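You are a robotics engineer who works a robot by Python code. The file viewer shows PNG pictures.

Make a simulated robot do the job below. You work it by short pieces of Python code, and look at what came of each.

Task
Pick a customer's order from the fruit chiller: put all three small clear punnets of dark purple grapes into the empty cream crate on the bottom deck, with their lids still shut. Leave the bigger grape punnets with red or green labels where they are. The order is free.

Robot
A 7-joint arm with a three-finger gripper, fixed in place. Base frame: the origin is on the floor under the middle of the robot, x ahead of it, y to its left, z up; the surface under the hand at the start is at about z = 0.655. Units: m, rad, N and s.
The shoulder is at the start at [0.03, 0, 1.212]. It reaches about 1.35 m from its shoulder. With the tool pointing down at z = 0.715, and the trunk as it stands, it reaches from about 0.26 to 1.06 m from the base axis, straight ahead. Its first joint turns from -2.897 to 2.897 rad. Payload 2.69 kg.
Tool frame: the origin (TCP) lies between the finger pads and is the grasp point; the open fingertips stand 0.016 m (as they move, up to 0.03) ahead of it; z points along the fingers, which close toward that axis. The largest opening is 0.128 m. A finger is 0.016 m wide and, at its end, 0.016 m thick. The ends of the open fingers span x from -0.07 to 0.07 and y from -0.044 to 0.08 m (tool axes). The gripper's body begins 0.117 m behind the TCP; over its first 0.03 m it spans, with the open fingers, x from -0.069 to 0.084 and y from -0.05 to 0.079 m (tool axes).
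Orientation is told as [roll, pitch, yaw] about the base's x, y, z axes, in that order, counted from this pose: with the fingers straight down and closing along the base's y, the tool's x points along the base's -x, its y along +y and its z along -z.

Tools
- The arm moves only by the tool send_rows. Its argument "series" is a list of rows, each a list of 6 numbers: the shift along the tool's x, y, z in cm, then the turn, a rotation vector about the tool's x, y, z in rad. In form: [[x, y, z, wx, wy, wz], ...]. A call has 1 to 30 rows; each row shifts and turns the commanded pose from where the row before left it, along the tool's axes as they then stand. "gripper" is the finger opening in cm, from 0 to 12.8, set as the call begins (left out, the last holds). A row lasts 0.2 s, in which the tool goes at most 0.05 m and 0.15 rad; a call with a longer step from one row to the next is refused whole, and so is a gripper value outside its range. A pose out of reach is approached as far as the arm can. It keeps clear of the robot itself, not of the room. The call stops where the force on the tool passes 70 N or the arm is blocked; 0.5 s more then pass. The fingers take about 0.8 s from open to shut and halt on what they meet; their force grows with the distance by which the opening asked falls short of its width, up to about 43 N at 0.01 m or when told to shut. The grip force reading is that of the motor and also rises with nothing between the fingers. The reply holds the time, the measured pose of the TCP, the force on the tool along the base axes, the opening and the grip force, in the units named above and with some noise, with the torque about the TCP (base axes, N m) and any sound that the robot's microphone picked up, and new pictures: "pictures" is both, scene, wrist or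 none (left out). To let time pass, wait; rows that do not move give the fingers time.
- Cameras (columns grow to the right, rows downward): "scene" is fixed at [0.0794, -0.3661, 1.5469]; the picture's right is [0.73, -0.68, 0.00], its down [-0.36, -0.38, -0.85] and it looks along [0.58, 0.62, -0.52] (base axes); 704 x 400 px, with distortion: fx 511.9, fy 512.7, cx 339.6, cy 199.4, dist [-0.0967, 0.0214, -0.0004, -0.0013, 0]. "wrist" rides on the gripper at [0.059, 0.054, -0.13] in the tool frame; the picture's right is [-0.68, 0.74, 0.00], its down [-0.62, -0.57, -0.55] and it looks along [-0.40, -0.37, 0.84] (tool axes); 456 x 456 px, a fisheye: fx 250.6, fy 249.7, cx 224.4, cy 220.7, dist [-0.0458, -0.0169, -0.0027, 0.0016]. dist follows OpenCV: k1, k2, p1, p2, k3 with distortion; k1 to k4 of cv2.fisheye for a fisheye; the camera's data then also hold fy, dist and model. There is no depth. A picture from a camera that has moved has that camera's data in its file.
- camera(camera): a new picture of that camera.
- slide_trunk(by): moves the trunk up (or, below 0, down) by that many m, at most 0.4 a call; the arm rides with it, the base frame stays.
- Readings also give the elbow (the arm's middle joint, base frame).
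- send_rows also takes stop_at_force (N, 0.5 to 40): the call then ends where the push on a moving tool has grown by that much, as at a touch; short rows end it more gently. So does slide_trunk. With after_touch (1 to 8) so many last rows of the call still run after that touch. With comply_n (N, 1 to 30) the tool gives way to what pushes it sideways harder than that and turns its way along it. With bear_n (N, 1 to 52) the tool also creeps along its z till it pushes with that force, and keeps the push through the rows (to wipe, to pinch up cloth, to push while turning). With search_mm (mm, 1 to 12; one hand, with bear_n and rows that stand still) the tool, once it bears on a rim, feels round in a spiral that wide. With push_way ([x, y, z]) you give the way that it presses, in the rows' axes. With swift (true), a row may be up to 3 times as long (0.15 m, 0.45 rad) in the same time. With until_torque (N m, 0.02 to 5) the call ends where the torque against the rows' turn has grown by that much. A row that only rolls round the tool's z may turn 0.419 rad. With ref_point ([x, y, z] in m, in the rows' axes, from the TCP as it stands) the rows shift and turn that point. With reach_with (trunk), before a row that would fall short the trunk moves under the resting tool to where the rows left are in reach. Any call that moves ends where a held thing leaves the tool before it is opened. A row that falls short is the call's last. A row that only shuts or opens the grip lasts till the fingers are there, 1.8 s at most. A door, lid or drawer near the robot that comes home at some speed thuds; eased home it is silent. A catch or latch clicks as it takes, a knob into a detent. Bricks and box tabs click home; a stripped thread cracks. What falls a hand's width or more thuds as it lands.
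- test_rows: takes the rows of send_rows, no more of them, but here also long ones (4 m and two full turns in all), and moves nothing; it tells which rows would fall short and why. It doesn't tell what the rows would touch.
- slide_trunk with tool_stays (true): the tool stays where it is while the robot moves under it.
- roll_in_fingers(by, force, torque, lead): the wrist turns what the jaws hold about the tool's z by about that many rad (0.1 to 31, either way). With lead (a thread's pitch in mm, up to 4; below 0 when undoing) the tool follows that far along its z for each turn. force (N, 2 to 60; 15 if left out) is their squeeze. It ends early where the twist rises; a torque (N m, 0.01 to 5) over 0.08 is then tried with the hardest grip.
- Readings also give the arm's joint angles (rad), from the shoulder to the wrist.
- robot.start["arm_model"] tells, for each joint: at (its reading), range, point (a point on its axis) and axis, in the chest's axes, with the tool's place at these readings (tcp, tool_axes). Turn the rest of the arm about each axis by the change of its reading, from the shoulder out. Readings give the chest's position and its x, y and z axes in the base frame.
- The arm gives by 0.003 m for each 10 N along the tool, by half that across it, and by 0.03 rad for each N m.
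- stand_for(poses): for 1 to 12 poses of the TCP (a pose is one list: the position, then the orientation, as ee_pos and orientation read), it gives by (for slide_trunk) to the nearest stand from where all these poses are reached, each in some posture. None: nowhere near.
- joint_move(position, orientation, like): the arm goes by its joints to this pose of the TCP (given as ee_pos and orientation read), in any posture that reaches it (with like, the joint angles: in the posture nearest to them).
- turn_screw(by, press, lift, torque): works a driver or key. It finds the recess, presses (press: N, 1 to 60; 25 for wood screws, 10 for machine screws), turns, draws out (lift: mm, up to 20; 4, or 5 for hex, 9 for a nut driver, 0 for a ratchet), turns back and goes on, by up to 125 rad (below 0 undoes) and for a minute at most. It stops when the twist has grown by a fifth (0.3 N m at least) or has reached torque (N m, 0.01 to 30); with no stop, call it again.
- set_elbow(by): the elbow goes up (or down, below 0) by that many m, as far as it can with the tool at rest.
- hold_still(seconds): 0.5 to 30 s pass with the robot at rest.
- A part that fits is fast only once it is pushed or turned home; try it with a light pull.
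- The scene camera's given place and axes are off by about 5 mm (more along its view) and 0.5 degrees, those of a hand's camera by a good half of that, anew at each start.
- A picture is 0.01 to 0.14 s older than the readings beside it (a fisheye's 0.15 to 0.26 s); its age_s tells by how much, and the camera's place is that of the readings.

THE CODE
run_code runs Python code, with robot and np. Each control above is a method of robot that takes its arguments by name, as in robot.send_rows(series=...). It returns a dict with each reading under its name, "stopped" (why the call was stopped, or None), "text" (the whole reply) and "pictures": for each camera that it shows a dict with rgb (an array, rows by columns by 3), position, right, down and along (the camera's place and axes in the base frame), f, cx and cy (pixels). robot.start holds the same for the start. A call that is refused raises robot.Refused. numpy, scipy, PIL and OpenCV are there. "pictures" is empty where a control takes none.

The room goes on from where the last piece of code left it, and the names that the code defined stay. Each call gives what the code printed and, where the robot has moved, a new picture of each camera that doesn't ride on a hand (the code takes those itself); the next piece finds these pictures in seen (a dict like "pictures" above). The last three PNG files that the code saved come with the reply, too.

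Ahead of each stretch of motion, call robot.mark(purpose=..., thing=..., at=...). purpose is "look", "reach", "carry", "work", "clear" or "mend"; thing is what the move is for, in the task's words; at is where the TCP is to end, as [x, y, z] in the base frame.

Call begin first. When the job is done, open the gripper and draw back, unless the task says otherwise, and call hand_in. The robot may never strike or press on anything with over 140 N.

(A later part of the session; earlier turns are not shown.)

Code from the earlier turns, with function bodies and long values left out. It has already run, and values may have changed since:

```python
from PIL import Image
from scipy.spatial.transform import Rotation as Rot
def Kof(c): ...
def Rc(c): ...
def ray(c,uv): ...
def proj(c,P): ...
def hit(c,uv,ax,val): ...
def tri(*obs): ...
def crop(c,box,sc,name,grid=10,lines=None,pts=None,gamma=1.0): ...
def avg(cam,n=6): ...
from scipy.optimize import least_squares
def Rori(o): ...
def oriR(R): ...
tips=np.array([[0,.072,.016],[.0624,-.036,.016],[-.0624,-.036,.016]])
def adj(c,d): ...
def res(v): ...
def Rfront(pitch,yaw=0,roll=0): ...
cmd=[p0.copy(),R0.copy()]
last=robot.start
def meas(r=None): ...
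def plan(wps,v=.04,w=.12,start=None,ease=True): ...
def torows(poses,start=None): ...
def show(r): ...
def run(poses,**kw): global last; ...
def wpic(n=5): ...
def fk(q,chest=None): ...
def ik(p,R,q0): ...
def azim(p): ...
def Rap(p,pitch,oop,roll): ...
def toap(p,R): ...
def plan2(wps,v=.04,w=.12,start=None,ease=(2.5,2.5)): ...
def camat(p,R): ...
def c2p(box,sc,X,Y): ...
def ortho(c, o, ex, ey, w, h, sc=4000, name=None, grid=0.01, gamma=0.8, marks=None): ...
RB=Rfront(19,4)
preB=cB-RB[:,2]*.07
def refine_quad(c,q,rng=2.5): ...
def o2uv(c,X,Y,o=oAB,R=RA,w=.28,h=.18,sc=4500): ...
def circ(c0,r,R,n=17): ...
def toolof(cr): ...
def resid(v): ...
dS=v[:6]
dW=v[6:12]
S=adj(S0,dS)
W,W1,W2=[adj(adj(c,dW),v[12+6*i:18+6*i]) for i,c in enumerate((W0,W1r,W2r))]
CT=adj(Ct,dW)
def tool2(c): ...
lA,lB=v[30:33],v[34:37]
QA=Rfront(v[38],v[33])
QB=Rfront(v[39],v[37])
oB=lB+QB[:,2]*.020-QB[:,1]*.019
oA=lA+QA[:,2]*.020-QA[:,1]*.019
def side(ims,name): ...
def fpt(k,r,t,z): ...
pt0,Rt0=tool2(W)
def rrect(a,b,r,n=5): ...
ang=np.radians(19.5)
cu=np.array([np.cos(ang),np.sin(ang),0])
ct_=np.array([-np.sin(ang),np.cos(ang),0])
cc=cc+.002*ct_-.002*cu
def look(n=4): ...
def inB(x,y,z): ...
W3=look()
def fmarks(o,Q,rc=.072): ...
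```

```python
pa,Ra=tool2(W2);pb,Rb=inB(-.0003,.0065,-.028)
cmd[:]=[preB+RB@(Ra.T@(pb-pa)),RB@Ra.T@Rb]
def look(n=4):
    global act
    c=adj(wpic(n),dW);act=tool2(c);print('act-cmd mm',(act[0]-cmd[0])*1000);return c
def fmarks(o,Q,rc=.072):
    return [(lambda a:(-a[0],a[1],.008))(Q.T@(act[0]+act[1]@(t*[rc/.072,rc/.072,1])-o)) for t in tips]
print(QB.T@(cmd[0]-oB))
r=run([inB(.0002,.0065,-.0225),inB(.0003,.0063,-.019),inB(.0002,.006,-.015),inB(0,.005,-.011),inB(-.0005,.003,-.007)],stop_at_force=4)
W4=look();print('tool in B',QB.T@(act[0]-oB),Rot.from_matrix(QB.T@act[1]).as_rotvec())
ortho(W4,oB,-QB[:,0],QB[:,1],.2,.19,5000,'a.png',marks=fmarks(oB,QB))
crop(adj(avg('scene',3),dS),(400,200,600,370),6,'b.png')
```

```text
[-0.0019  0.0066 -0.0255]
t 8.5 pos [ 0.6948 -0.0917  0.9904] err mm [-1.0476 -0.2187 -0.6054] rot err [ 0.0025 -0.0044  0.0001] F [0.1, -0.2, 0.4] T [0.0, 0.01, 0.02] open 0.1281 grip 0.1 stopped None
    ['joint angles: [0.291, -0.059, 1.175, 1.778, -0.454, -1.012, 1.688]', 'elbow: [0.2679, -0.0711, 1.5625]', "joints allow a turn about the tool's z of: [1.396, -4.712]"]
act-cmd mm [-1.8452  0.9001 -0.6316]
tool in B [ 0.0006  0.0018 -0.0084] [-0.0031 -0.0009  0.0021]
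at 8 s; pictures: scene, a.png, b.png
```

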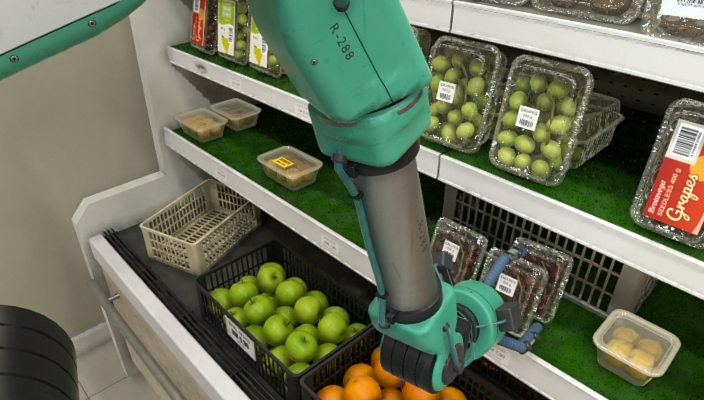

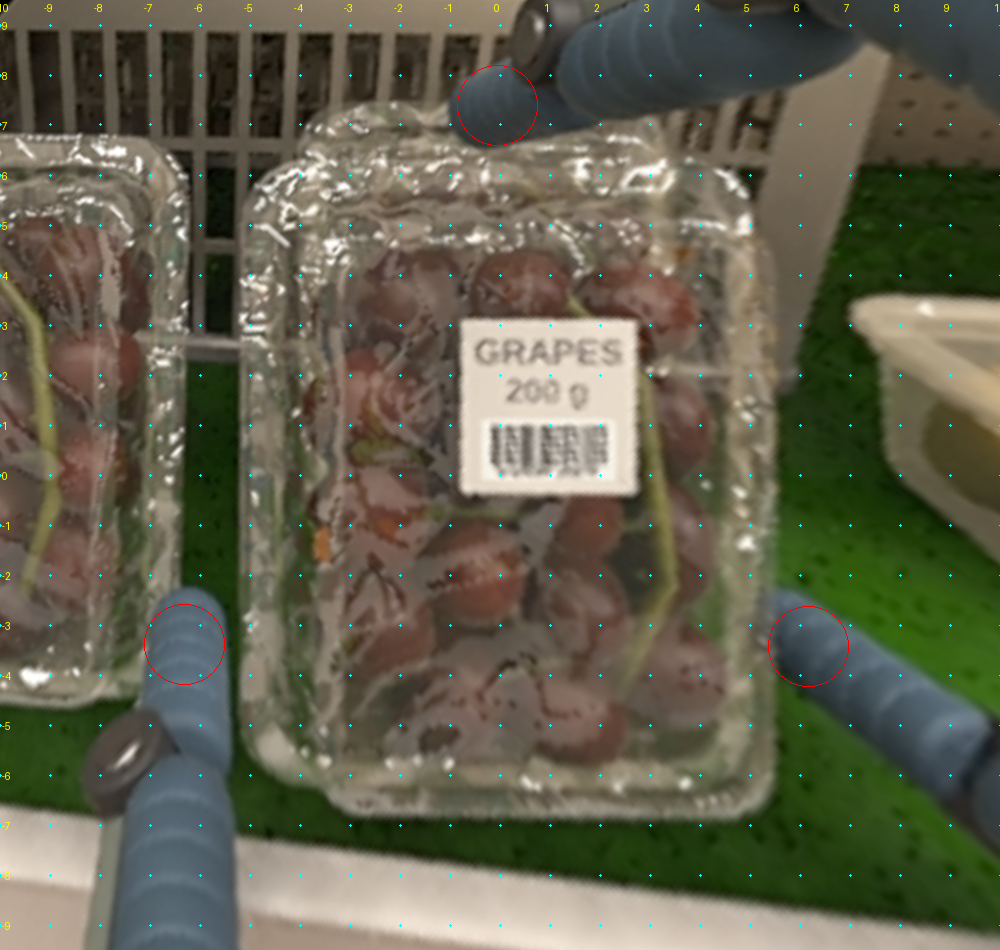

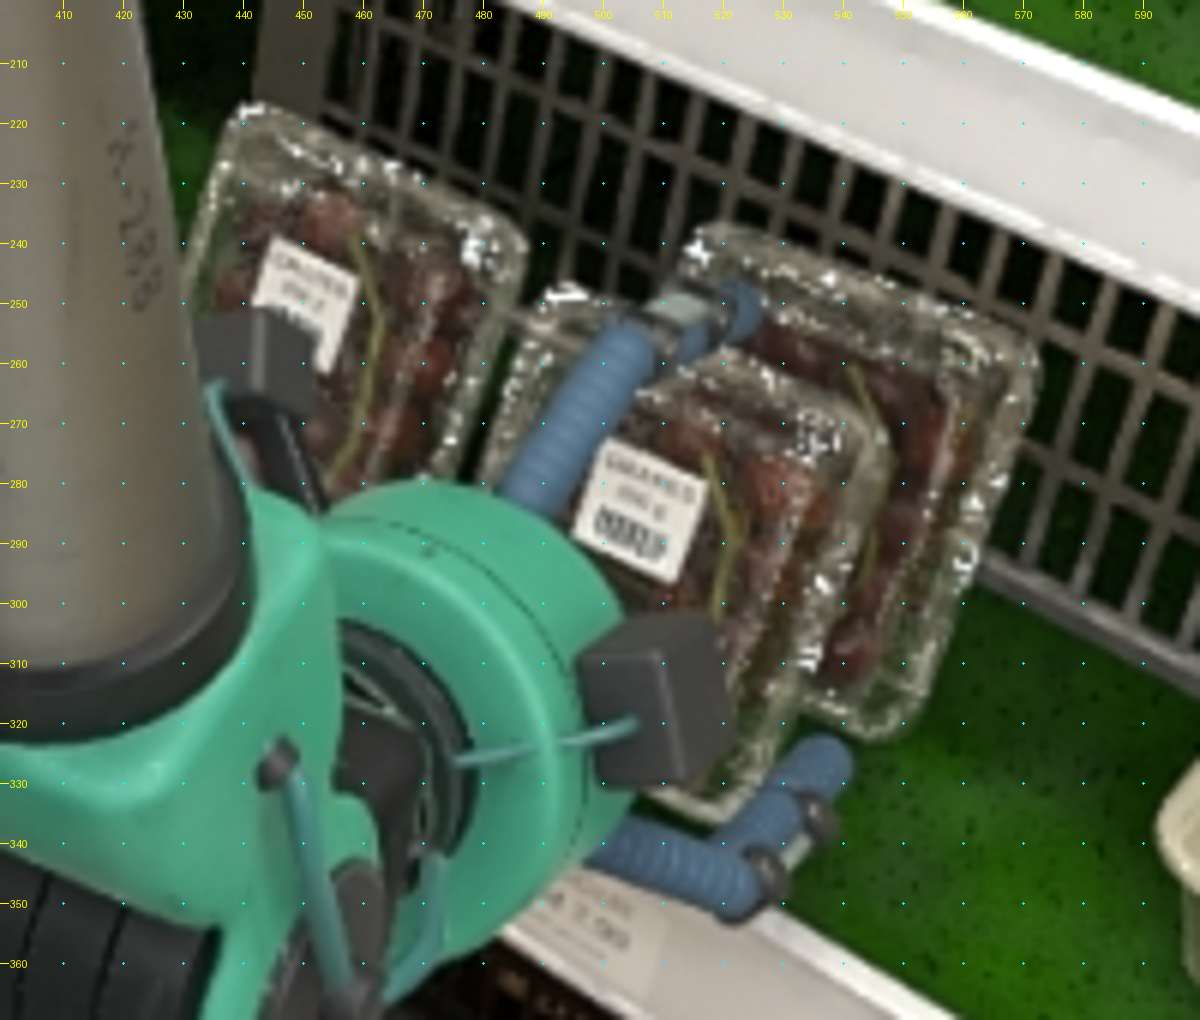

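```python
r=run([inB(-.0012,.0028,-.0048)]*3,gripper=11.8)
W5=look();print('tool in B',QB.T@(act[0]-oB),Rot.from_matrix(QB.T@act[1]).as_rotvec())
ortho(W5,oB,-QB[:,0],QB[:,1],.2,.19,5000,'a.png',marks=fmarks(oB,QB,r['opening']/2+.008))
```

```text
t 9.2 pos [ 0.6947 -0.0913  0.9913] err mm [-3.2242  0.6507  1.2096] rot err [-0.0021  0.0012 -0.0009] F [-1.9, -0.2, 4.0] T [-0.06, 0.0, 0.02] open 0.1198 grip 9.6 stopped None
    ['mean force: [-1.77, 0.77, 4.77]', 'joint angles: [0.291, -0.059, 1.171, 1.777, -0.452, -1.004, 1.684]', 'elbow: [0.2706, -0.0719, 1.5646]', "joints allow a turn about the tool's z of: [1.396, -4.712]"]
act-cmd mm [-2.2602 -0.7861  1.6479]
tool in B [-0.0017  0.0036 -0.0075] [ 0.0016 -0.0041 -0.0031]
at 9 s; pictures: scene, a.png
```

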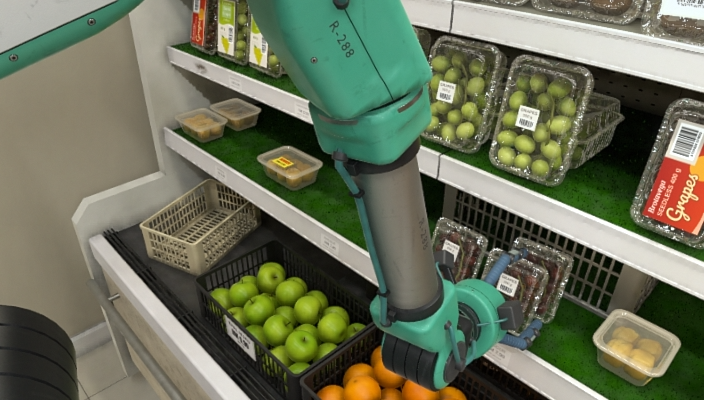

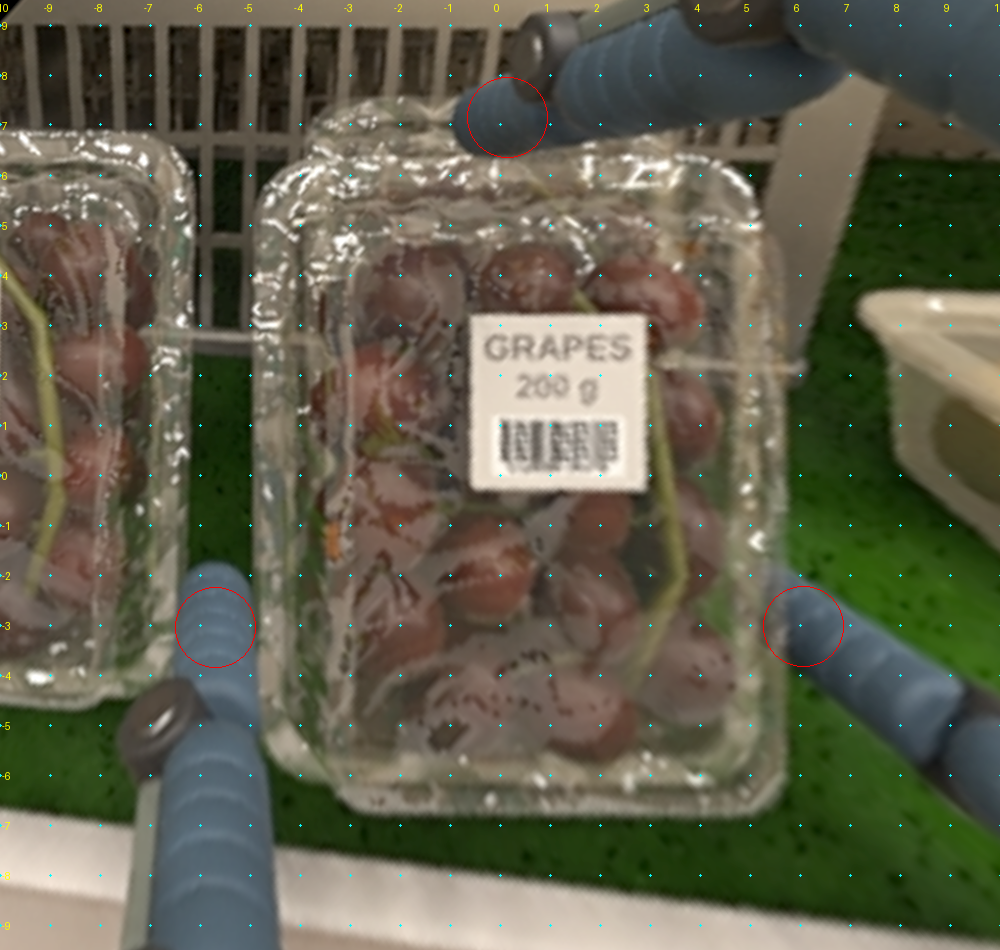

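```python
def inC(s,t,z): return np.array([*(cc+s*cu+t*ct_)[:2],z])
robot.mark(purpose='carry',thing='front right small punnet of dark purple grapes',at=[float(x) for x in inC(-.074,0,.698)])
g=cmd[0].copy()
ps=[tuple(cmd)]*2+plan2([(g+[-.012,-.001,.024],QB),(g+[-.10,.004,.042],Rfront(21,4))],v=.025,ease=(3,1.5))
r=run(ps,gripper=11.5)
W6=look()
def held(c,name,off=(0,-.0036,.0075),tilt=0):
    Q=act[1]@Rot.from_euler('x',tilt,degrees=True).as_matrix();o_=act[0]+act[1]@np.array(off)
    return ortho(c,o_,-Q[:,0],Q[:,1],.2,.19,5000,name)
held(W6,'a.png');crop(W6,(0,0,456,456),2.2,'b.png',grid=0)
```

```text
t 11.9 pos [ 0.5949 -0.0878  1.0303] err mm [-3.0242  0.1507 -1.7904] rot err [ 0.0019  0.0014 -0.004 ] F [-0.3, 0.4, -3.2] T [-0.01, 0.05, 0.02] open 0.1181 grip 12.2 stopped None
    ['joint angles: [0.332, -0.271, 1.14, 2.049, -0.443, -1.0, 1.676]', 'elbow: [0.1858, -0.0551, 1.6167]', "joints allow a turn about the tool's z of: [1.396, -4.887]"]
act-cmd mm [-3.2561  0.2576 -1.3206]
at 12 s; pictures: scene, a.png, b.png
```

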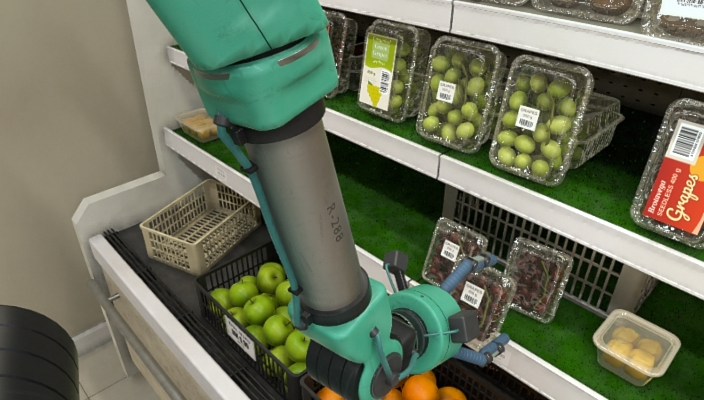

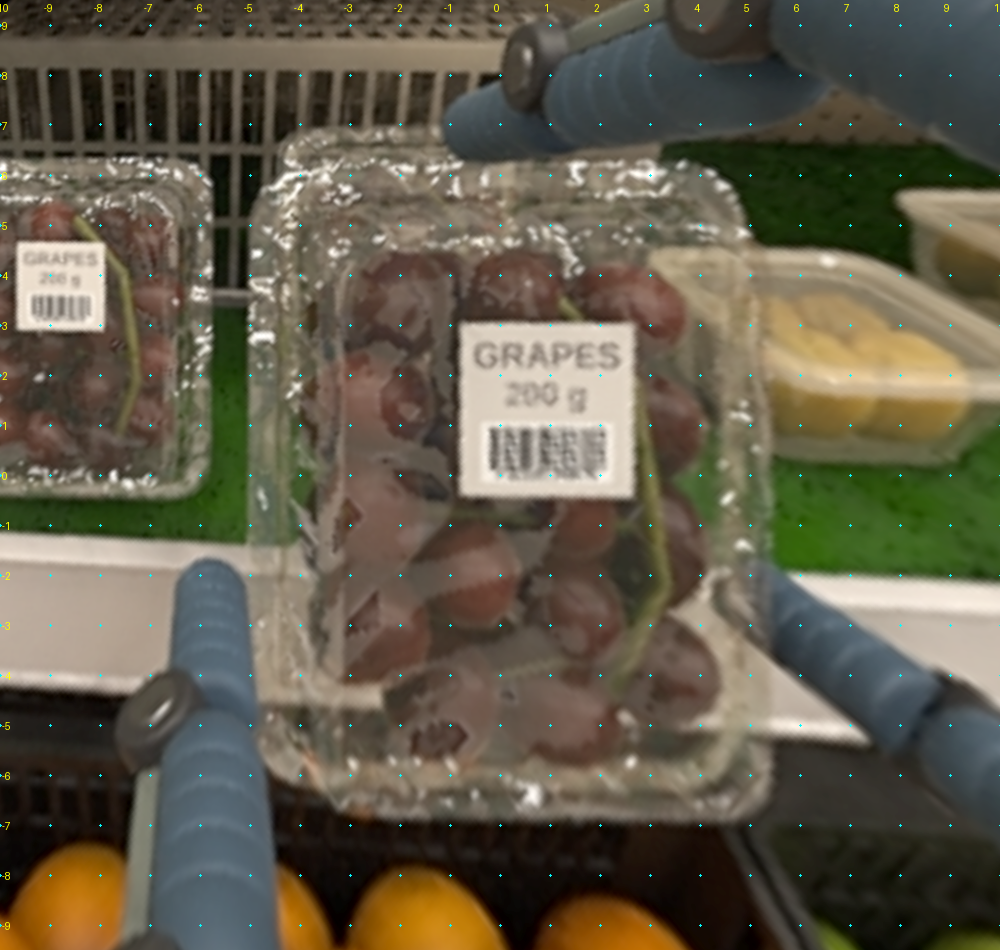

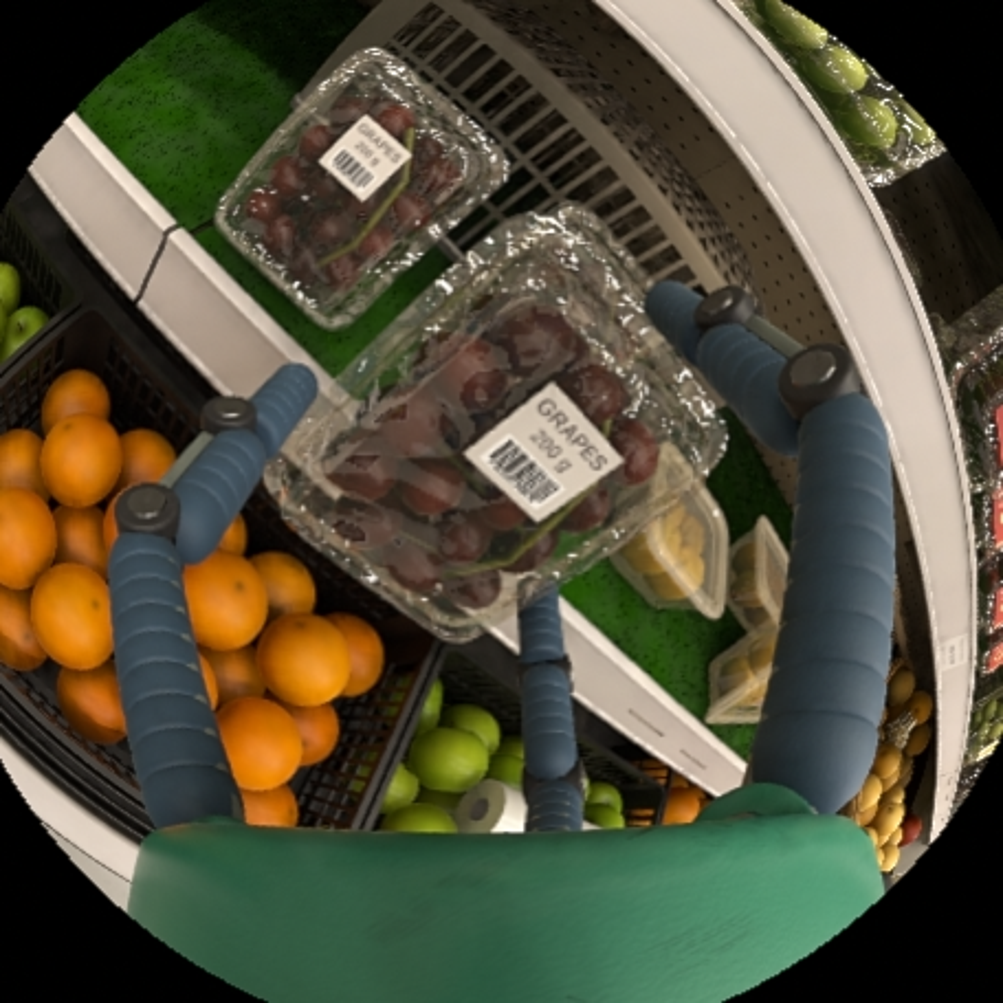

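```python
S6=adj(avg('scene',5),dS)
RC=Rfront(90,19.6)
def wp(p,pitch,oop,roll): p=np.array(p,float);return (p,Rap(p,pitch,oop,roll))
def toap(p,R):
    return Rot.from_matrix(Rfront(0,azim(p)).T@R).as_euler('XYZ',degrees=True)
hov=inC(-.088,0,.825)
print(hov,toap(hov,RC),toap(*cmd))
ps=plan2([wp((.545,.14,1.03),36,0,5),wp((.515,.46,.985),66,0,19),(inC(-.105,-.02,.87),Rfront(88,19.6)),(hov,RC)],v=.042,w=.11)
print(len(ps));t=robot.test_rows(series=torows(ps))['text'];print(t)
def clear(ps,extra=None):
    # least distance of hand points to the two shelf fronts
    H=[(fpt(k,.08,0,z),.012) for k in range(3) for z in (-.022,-.043,-.064)]+[(t_,.009) for t_ in tips]+[(fpt(k,.055,0,-.09),.01) for k in range(3)]
    H+=[(np.array([.063,.058,-.138]),.024),(np.array([.05,.045,-.17]),.012),(np.array([-.056,0,-.155]),.022)]+[(np.array([.052*np.cos(a),.052*np.sin(a),z]),0) for z in np.arange(-.117,-.21,-.01) for a in np.linspace(0,6.28,24)]+[(np.array([0,0,z]),.06) for z in (-.25,-.28)]
    Hp=np.array([h[0] for h in H]);Hr=np.array([h[1] for h in H]);out=[]
    for p,R in ps:
        P=p+Hp@R.T;d=[]
        for x0,z0,z1 in ((.645,.88,.937),(.705,1.128,1.178)):
            d.append(np.hypot(np.maximum(x0-P[:,0],0),np.maximum(np.maximum(z0-P[:,2],P[:,2]-z1),0))-Hr)
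        out.append(np.min(d))
    return np.array(out)
print(clear(ps))
q=np.array(last['joint angles'])
for a,B in ps:
    q,e=ik(a,B,q);print(a,q.round(2),round(e,4))
```

```text
[0.5395 0.7868 0.825 ] [90.      0.     37.5173] [21.4881 11.9511 -4.6604]
24
every row is in reach
[0.0628 0.069  0.0773 0.0852 0.0921 0.0973 0.1009 0.1043 0.1076 0.1109
 0.1087 0.0995 0.0901 0.0808 0.0717 0.0631 0.0554 0.05   0.0473 0.0375
 0.0327 0.028  0.0219 0.0181]
[ 0.5933 -0.0718  1.0321] [ 0.29 -0.28  1.13  2.07 -0.41 -0.98  1.68] 0.0
[ 0.5841 -0.0396  1.032 ] [ 0.2  -0.31  1.11  2.11 -0.33 -0.93  1.67] 0.0
[0.5733 0.001  1.0317] [ 0.09 -0.34  1.09  2.15 -0.23 -0.87  1.66] 0.0001
[0.5634 0.0417 1.0314] [-0.03 -0.36  1.06  2.18 -0.13 -0.81  1.65] 0.0001
[0.5546 0.0827 1.0309] [-0.14 -0.36  1.03  2.19 -0.05 -0.73  1.64] 0.0001
[0.5473 0.124  1.0303] [-0.23 -0.35  0.99  2.19 -0.01 -0.65  1.65] 0.0
[0.5415 0.1655 1.0292] [-0.31 -0.34  0.96  2.18 -0.   -0.57  1.68] 0.0
[0.5359 0.207  1.0265] [-0.39 -0.31  0.93  2.16 -0.   -0.47  1.71] 0.0
[0.5306 0.2484 1.0222] [-0.46 -0.28  0.89  2.12 -0.   -0.37  1.74] 0.0
[0.5258 0.2896 1.0166] [-0.53 -0.23  0.86  2.07 -0.01 -0.27  1.77] 0.0
[0.5216 0.3308 1.01  ] [-0.59 -0.17  0.83  2.01 -0.01 -0.16  1.8 ] 0.0
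[0.5182 0.372  1.0026] [-0.65 -0.11  0.8   1.95 -0.02 -0.06  1.85] 0.0002
[0.516  0.4131 0.9946] [-0.7  -0.04  0.78  1.87  0.02  0.04  1.84] 0.0002
[0.515  0.4542 0.9862] [-0.75  0.04  0.75  1.79  0.01  0.14  1.89] 0.0001
[0.5152 0.4952 0.9775] [-0.79  0.12  0.71  1.71 -0.    0.23  1.94] 0.0001
[0.5159 0.536  0.968 ] [-0.83  0.21  0.68  1.62 -0.01  0.32  1.99] 0.0
[0.5171 0.5766 0.9574] [-0.87  0.3   0.65  1.52 -0.02  0.42  2.04] 0.0
[0.5186 0.6167 0.9453] [-0.9   0.39  0.61  1.43 -0.02  0.51  2.1 ] 0.0
[0.5206 0.6562 0.9313] [-0.93  0.49  0.56  1.32 -0.02  0.6   2.15] 0.0
[0.5232 0.6946 0.9147] [-0.96  0.6   0.52  1.22 -0.03  0.69  2.19] 0.0
[0.5263 0.7311 0.8944] [-0.98  0.72  0.47  1.1  -0.03  0.78  2.23] 0.0001
[0.5304 0.7638 0.8685] [-1.    0.84  0.42  0.99 -0.03  0.87  2.24] 0.0001
[0.5362 0.7803 0.8401] [-1.    0.93  0.39  0.91 -0.01  0.9   2.23] 0.0
[0.5395 0.7868 0.825 ] [-1.    0.97  0.37  0.88  0.    0.91  2.22] 0.0
at 12 s; pictures: scene
```

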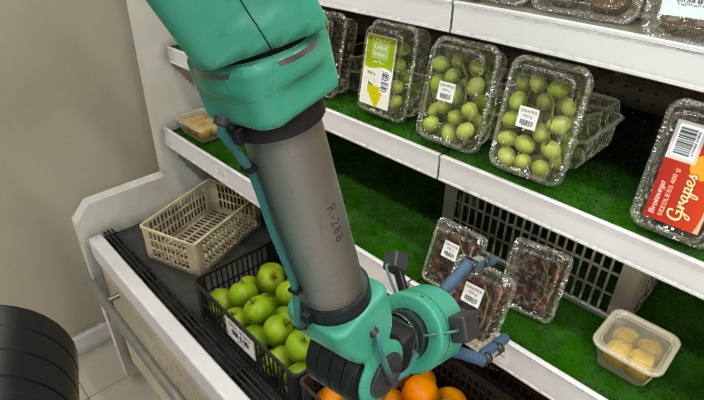

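```python
r=run(ps,gripper=11.2)
W7=look();S7=adj(avg('scene',3),dS)
Qc=np.stack([cu,ct_,[0,0,1]],1)
def crate_lines(): return [(cc+rrect(.146,.096,.012)@Qc.T,'red'),(inC(0,0,.66)+rrect(.144,.094,.012)@Qc.T,'blue'),(np.array([[.645,.6,.882],[.645,1.04,.882]]),'red'),(np.array([[.649,.6,.936],[.649,1.04,.936]]),'red')]
held(W7,'a.png');crop(W7,(0,0,456,456),2.5,'b.png',grid=0,lines=crate_lines());crop(S7,(100,80,320,290),5,'c.png',grid=0,lines=crate_lines())
```

```text
t 17.2 pos [0.5369 0.7868 0.8234] err mm [-2.5947 -0.0427 -1.6   ] rot err [ 0.0016  0.0016 -0.0043] F [-0.2, 0.1, -1.3] T [0.0, -0.05, -0.02] open 0.1161 grip 18.3 stopped None
    ['joint angles: [-0.997, 0.976, 0.361, 0.895, 0.003, 0.906, 2.225]', 'elbow: [0.3046, 0.4253, 1.3826]', "joints allow a turn about the tool's z of: [0.698, -5.236]"]
act-cmd mm [-1.4987  0.548  -1.4572]
at 17 s; pictures: scene, a.png, b.png, c.png
```

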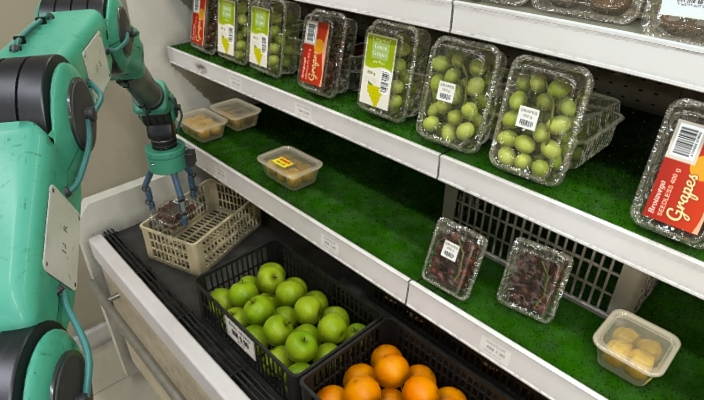

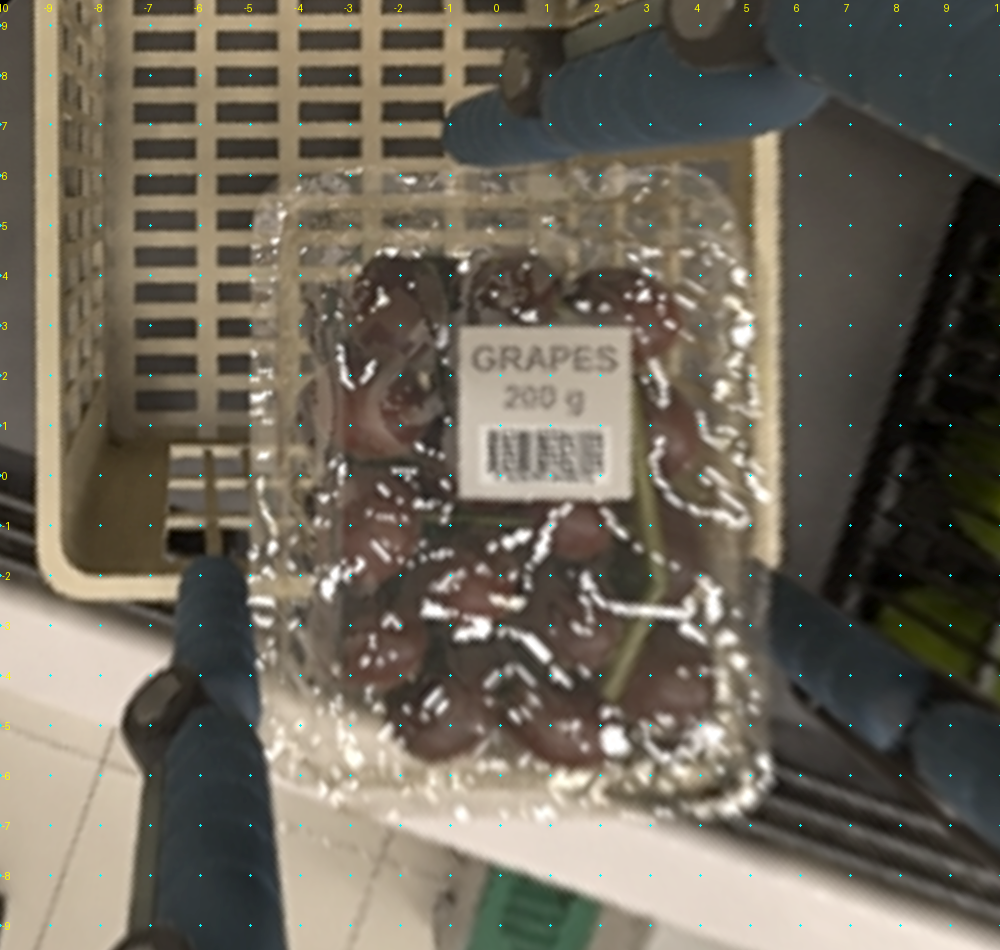

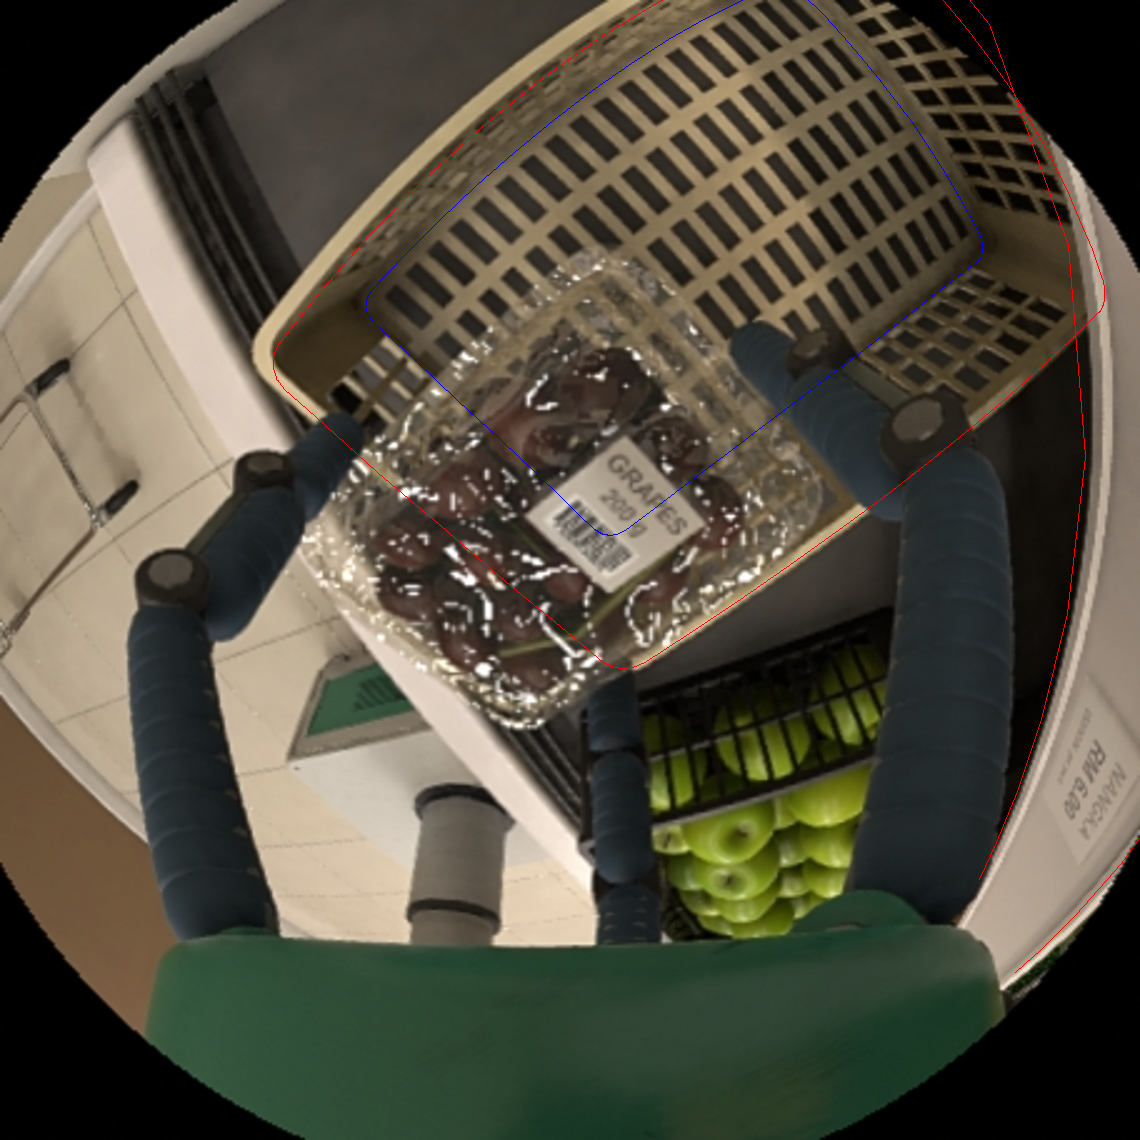

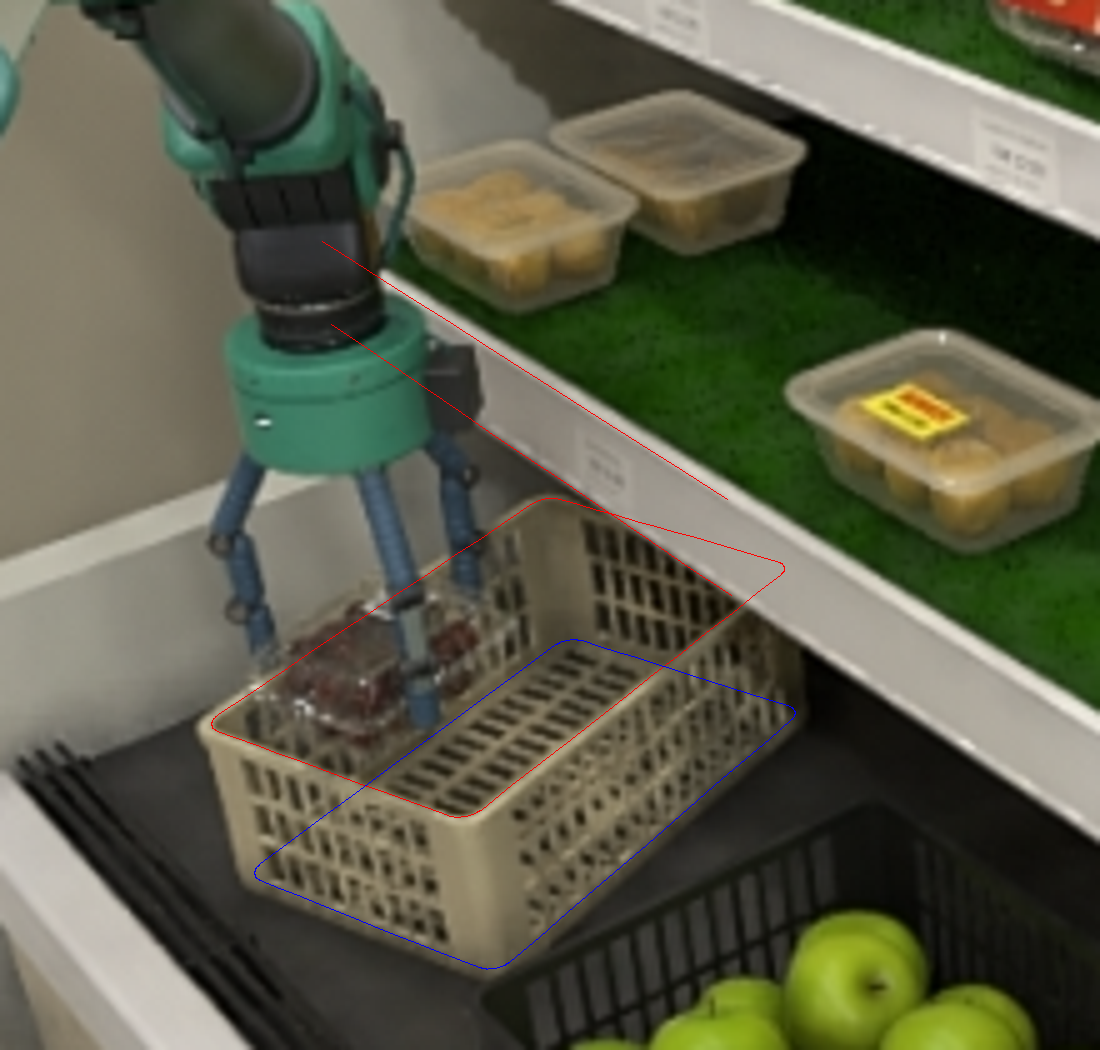

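```python
cc=cc+.0015*ct_+.001*cu
ps=plan2([(inC(-.069,0,.778),RC),(inC(-.069,0,.708),RC)],v=.025,ease=(2,2))
print(clear(ps))
r=run(ps)
if not r['stopped']:
    r=run([(inC(-.069,0,z),RC) for z in np.arange(.705,.686,-.003)],stop_at_force=2.5)
W8=look();print(act[0])
held(W8,'a.png');crop(W8,(0,0,456,456),2.5,'b.png',grid=0,lines=crate_lines())
```

```text
[0.0123 0.0151 0.0296 0.0296 0.0333 0.0296]
t 19.2 pos [0.5587 0.794  0.7085] err mm [ 0.8532 -0.9328  0.5   ] rot err [ 0.0016  0.0016 -0.0043] F [0.2, 0.3, -2.0] T [0.0, 0.0, 0.02] open 0.1161 grip 18.4 stopped None
    ['joint angles: [-0.984, 1.19, 0.328, 0.745, 0.003, 0.874, 2.213]', 'elbow: [0.326, 0.4442, 1.2804]', "joints allow a turn about the tool's z of: [0.698, -5.061]"]
t 20.6 pos [0.5579 0.796  0.7005] err mm [0. 0. 0.] rot err [0. 0. 0.] F [-0.4, 0.7, -1.4] T [0.04, 0.0, 0.0] open 0.1161 grip 18.3 stopped stopped in row 4: the force on the tool changed by as much as was asked; the commanded pose now lies on the row's line, as far along as the tool got
    ['joint angles: [-0.984, 1.203, 0.328, 0.737, 0.003, 0.871, 2.215]', 'elbow: [0.3274, 0.4423, 1.2751]', "joints allow a turn about the tool's z of: [0.698, -5.236]", "stopped in row 4: the force on the tool changed by as much as was asked; the commanded pose now lies on the row's line, as far along as the tool got"]
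act-cmd mm [-0.9844 -0.1027 -0.4741]
[0.5569 0.7959 0.7   ]
at 21 s; pictures: scene, a.png, b.png
```

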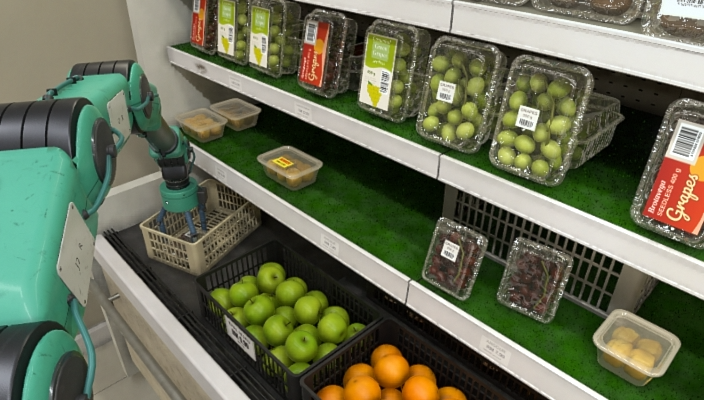

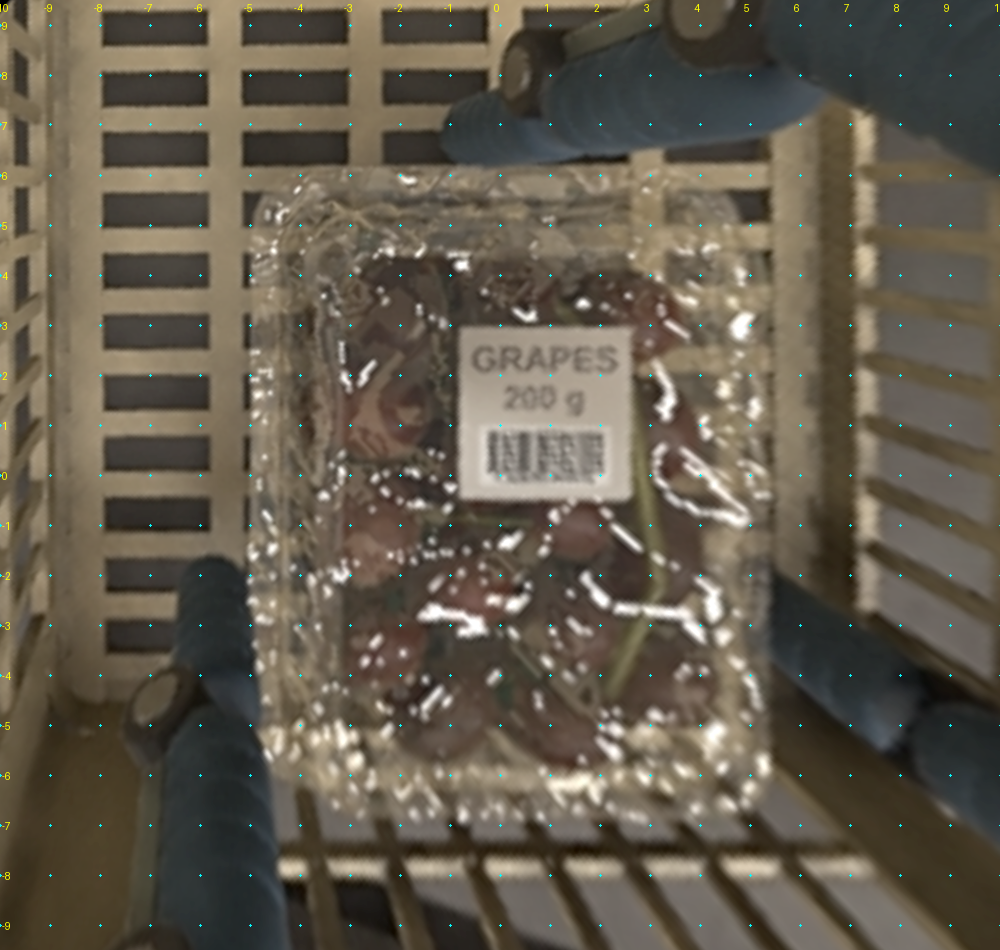

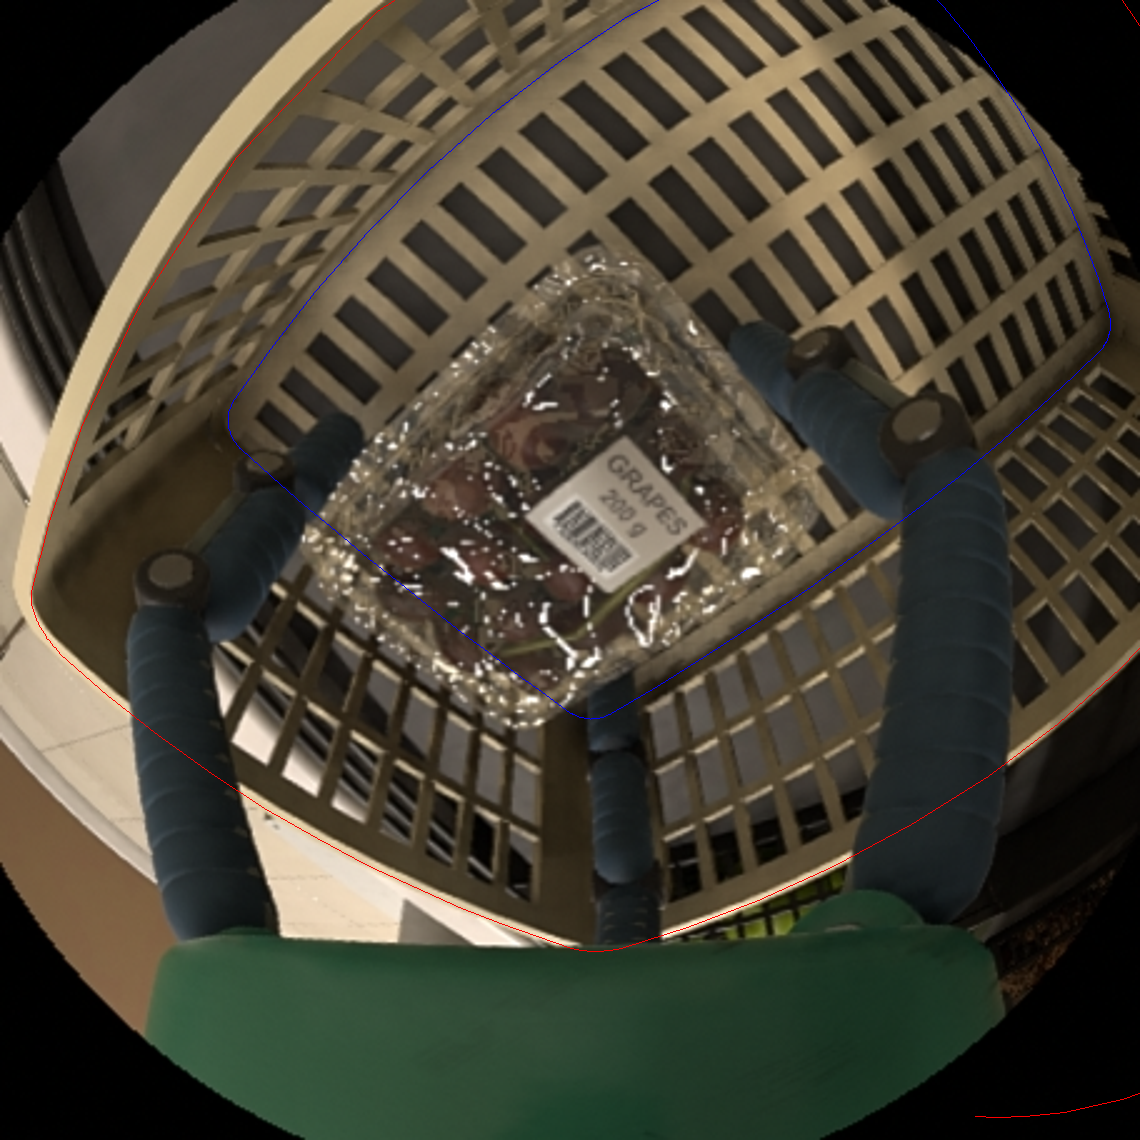

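```python
cmd[:]=[inC(-.069,0,.700),RC]
robot.mark(purpose='clear',thing='first punnet, in the cream crate',at=[float(x) for x in inC(-.097,0,.80)])
ps=[(inC(-.069,0,.6992),RC)]*3+plan2([(inC(-.071,0,.735),RC),(inC(-.097,0,.80),RC)],v=.028,ease=(2.5,1.2))
print(clear(ps))
r=run(ps,gripper=12.8)
W9=look()
ortho(W9,inC(0,0,.692),-ct_,cu,.24,.34,3000,'a.png')
topA=oA+QA[:,1]*.064-QA[:,0]*.0005
RgA=Rfront(8.7,1.9)
gA=topA-RgA@np.array([0,.061,.005])
def inA(x,y,z): return (gA+RgA@np.array([x,y,z]),RgA)
ps=plan2([(inC(-.115,-.025,.865),Rfront(88,19.6)),wp((.515,.48,.975),64,0,19),wp((.56,.18,1.005),30,0,5),inA(.012,.008,-.085),inA(0,.005,-.045)],v=.045,w=.125,ease=(1.5,3))
print(len(ps),gA,clear(ps),robot.test_rows(series=torows(ps))['text'])
for a,B in ps[-8:]: print(RgA.T@(a-gA),toap(a,B))
```

```text
[0.028  0.028  0.028  0.0305 0.0322 0.0359 0.0324 0.0294]
t 23.1 pos [0.5318 0.7847 0.8013] err mm [ 0.3472 -0.8862  1.3   ] rot err [ 0.0073 -0.0027 -0.0043] F [-0.4, -0.1, 0.1] T [-0.03, 0.02, -0.02] open 0.1279 grip 0.1 stopped None
    ['joint angles: [-1.002, 0.991, 0.375, 0.897, 0.002, 0.873, 2.232]', 'elbow: [0.3059, 0.4298, 1.3724]', "joints allow a turn about the tool's z of: [0.698, -5.236]"]
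act-cmd mm [0.5197 0.1453 0.4324]
22 [0.7164 0.0267 0.9866] [0.0308 0.0356 0.0387 0.0425 0.0509 0.0532 0.0592 0.0674 0.076  0.0839
 0.0908 0.0973 0.0945 0.0858 0.0764 0.0664 0.0561 0.0452 0.0328 0.0233
 0.018  0.0131] every row is in reach
[ 0.1973 -0.0073 -0.1601] [34.9362  0.      6.5076]
[ 0.1546 -0.0044 -0.1514] [29.4942 -0.0027  4.8576]
[ 0.1162 -0.0021 -0.1419] [23.745  -0.2407  3.47  ]
[ 0.0809  0.0002 -0.1304] [18.0059 -0.6531  2.2622]
[ 0.0455  0.0032 -0.1141] [12.3808 -1.1407  1.1223]
[ 0.0128  0.0078 -0.0863] [ 8.7095 -1.4938  0.2424]
[ 0.0028  0.0066 -0.0592] [ 8.7005 -0.8297  0.076 ]
[ 0.     0.005 -0.045] [ 8.7002 -0.3458  0.0529]
at 23 s; pictures: scene, a.png
```

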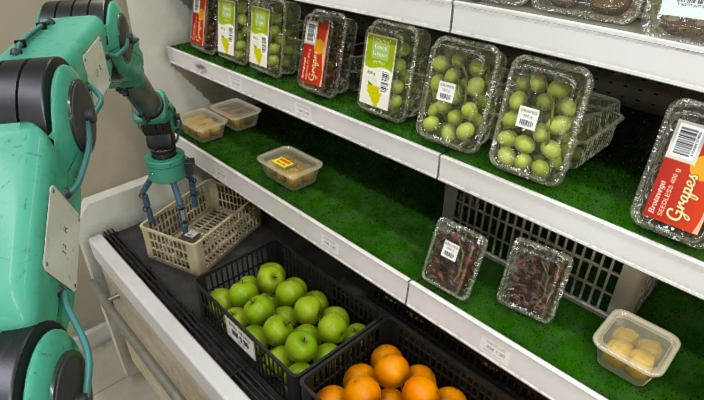

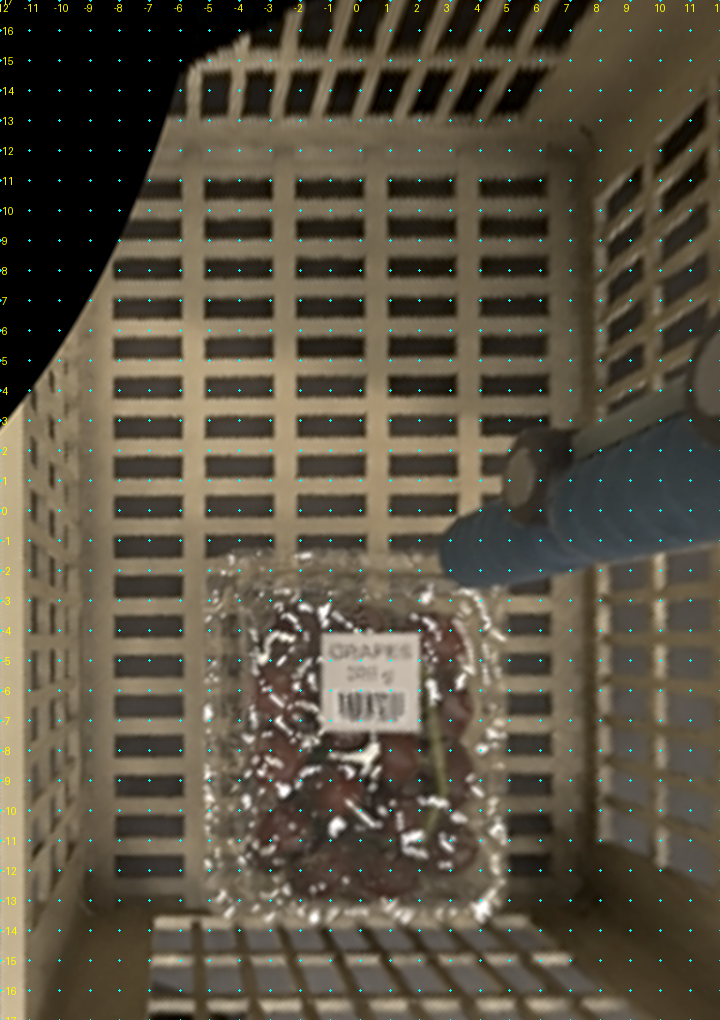

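```python
robot.mark(purpose='reach',thing='left small punnet of dark purple grapes',at=[float(x) for x in gA])
r=run(ps)
W10=look();print('tool in gA',RgA.T@(act[0]-gA),Rot.from_matrix(RgA.T@act[1]).as_rotvec())
def fmarks(o,Q,rc=.072):
    out=[]
    for t in tips:
        a=Q.T@(act[0]+act[1]@(t*[rc/.072,rc/.072,1])-o);d=Q.T@act[1][:,2];a=a-d*a[2]/d[2];out.append((-a[0],a[1],.008))
    return out
ortho(W10,oA,-QA[:,0],QA[:,1],.2,.19,5000,'a.png',marks=fmarks(oA,QA))
crop(W10,(0,0,456,456),2.2,'b.png',grid=0)
```

```text
t 28.0 pos [0.6713 0.0246 0.9997] err mm [-1.3902 -0.6181  1.3825] rot err [-0.      0.001  -0.0014] F [-0.5, 0.8, -0.9] T [0.02, -0.01, -0.01] open 0.1279 grip 0.0 stopped None
    ['joint angles: [-0.045, -0.035, 1.236, 1.829, 0.014, -1.307, 1.567]', 'elbow: [0.2933, 0.0136, 1.5406]', "joints allow a turn about the tool's z of: [1.396, -4.538]"]
act-cmd mm [-1.398   0.2481 -0.7171]
tool in gA [ 0.0003  0.0041 -0.0463] [-0.0009 -0.0026 -0.0023]
at 28 s; pictures: scene, a.png, b.png
```

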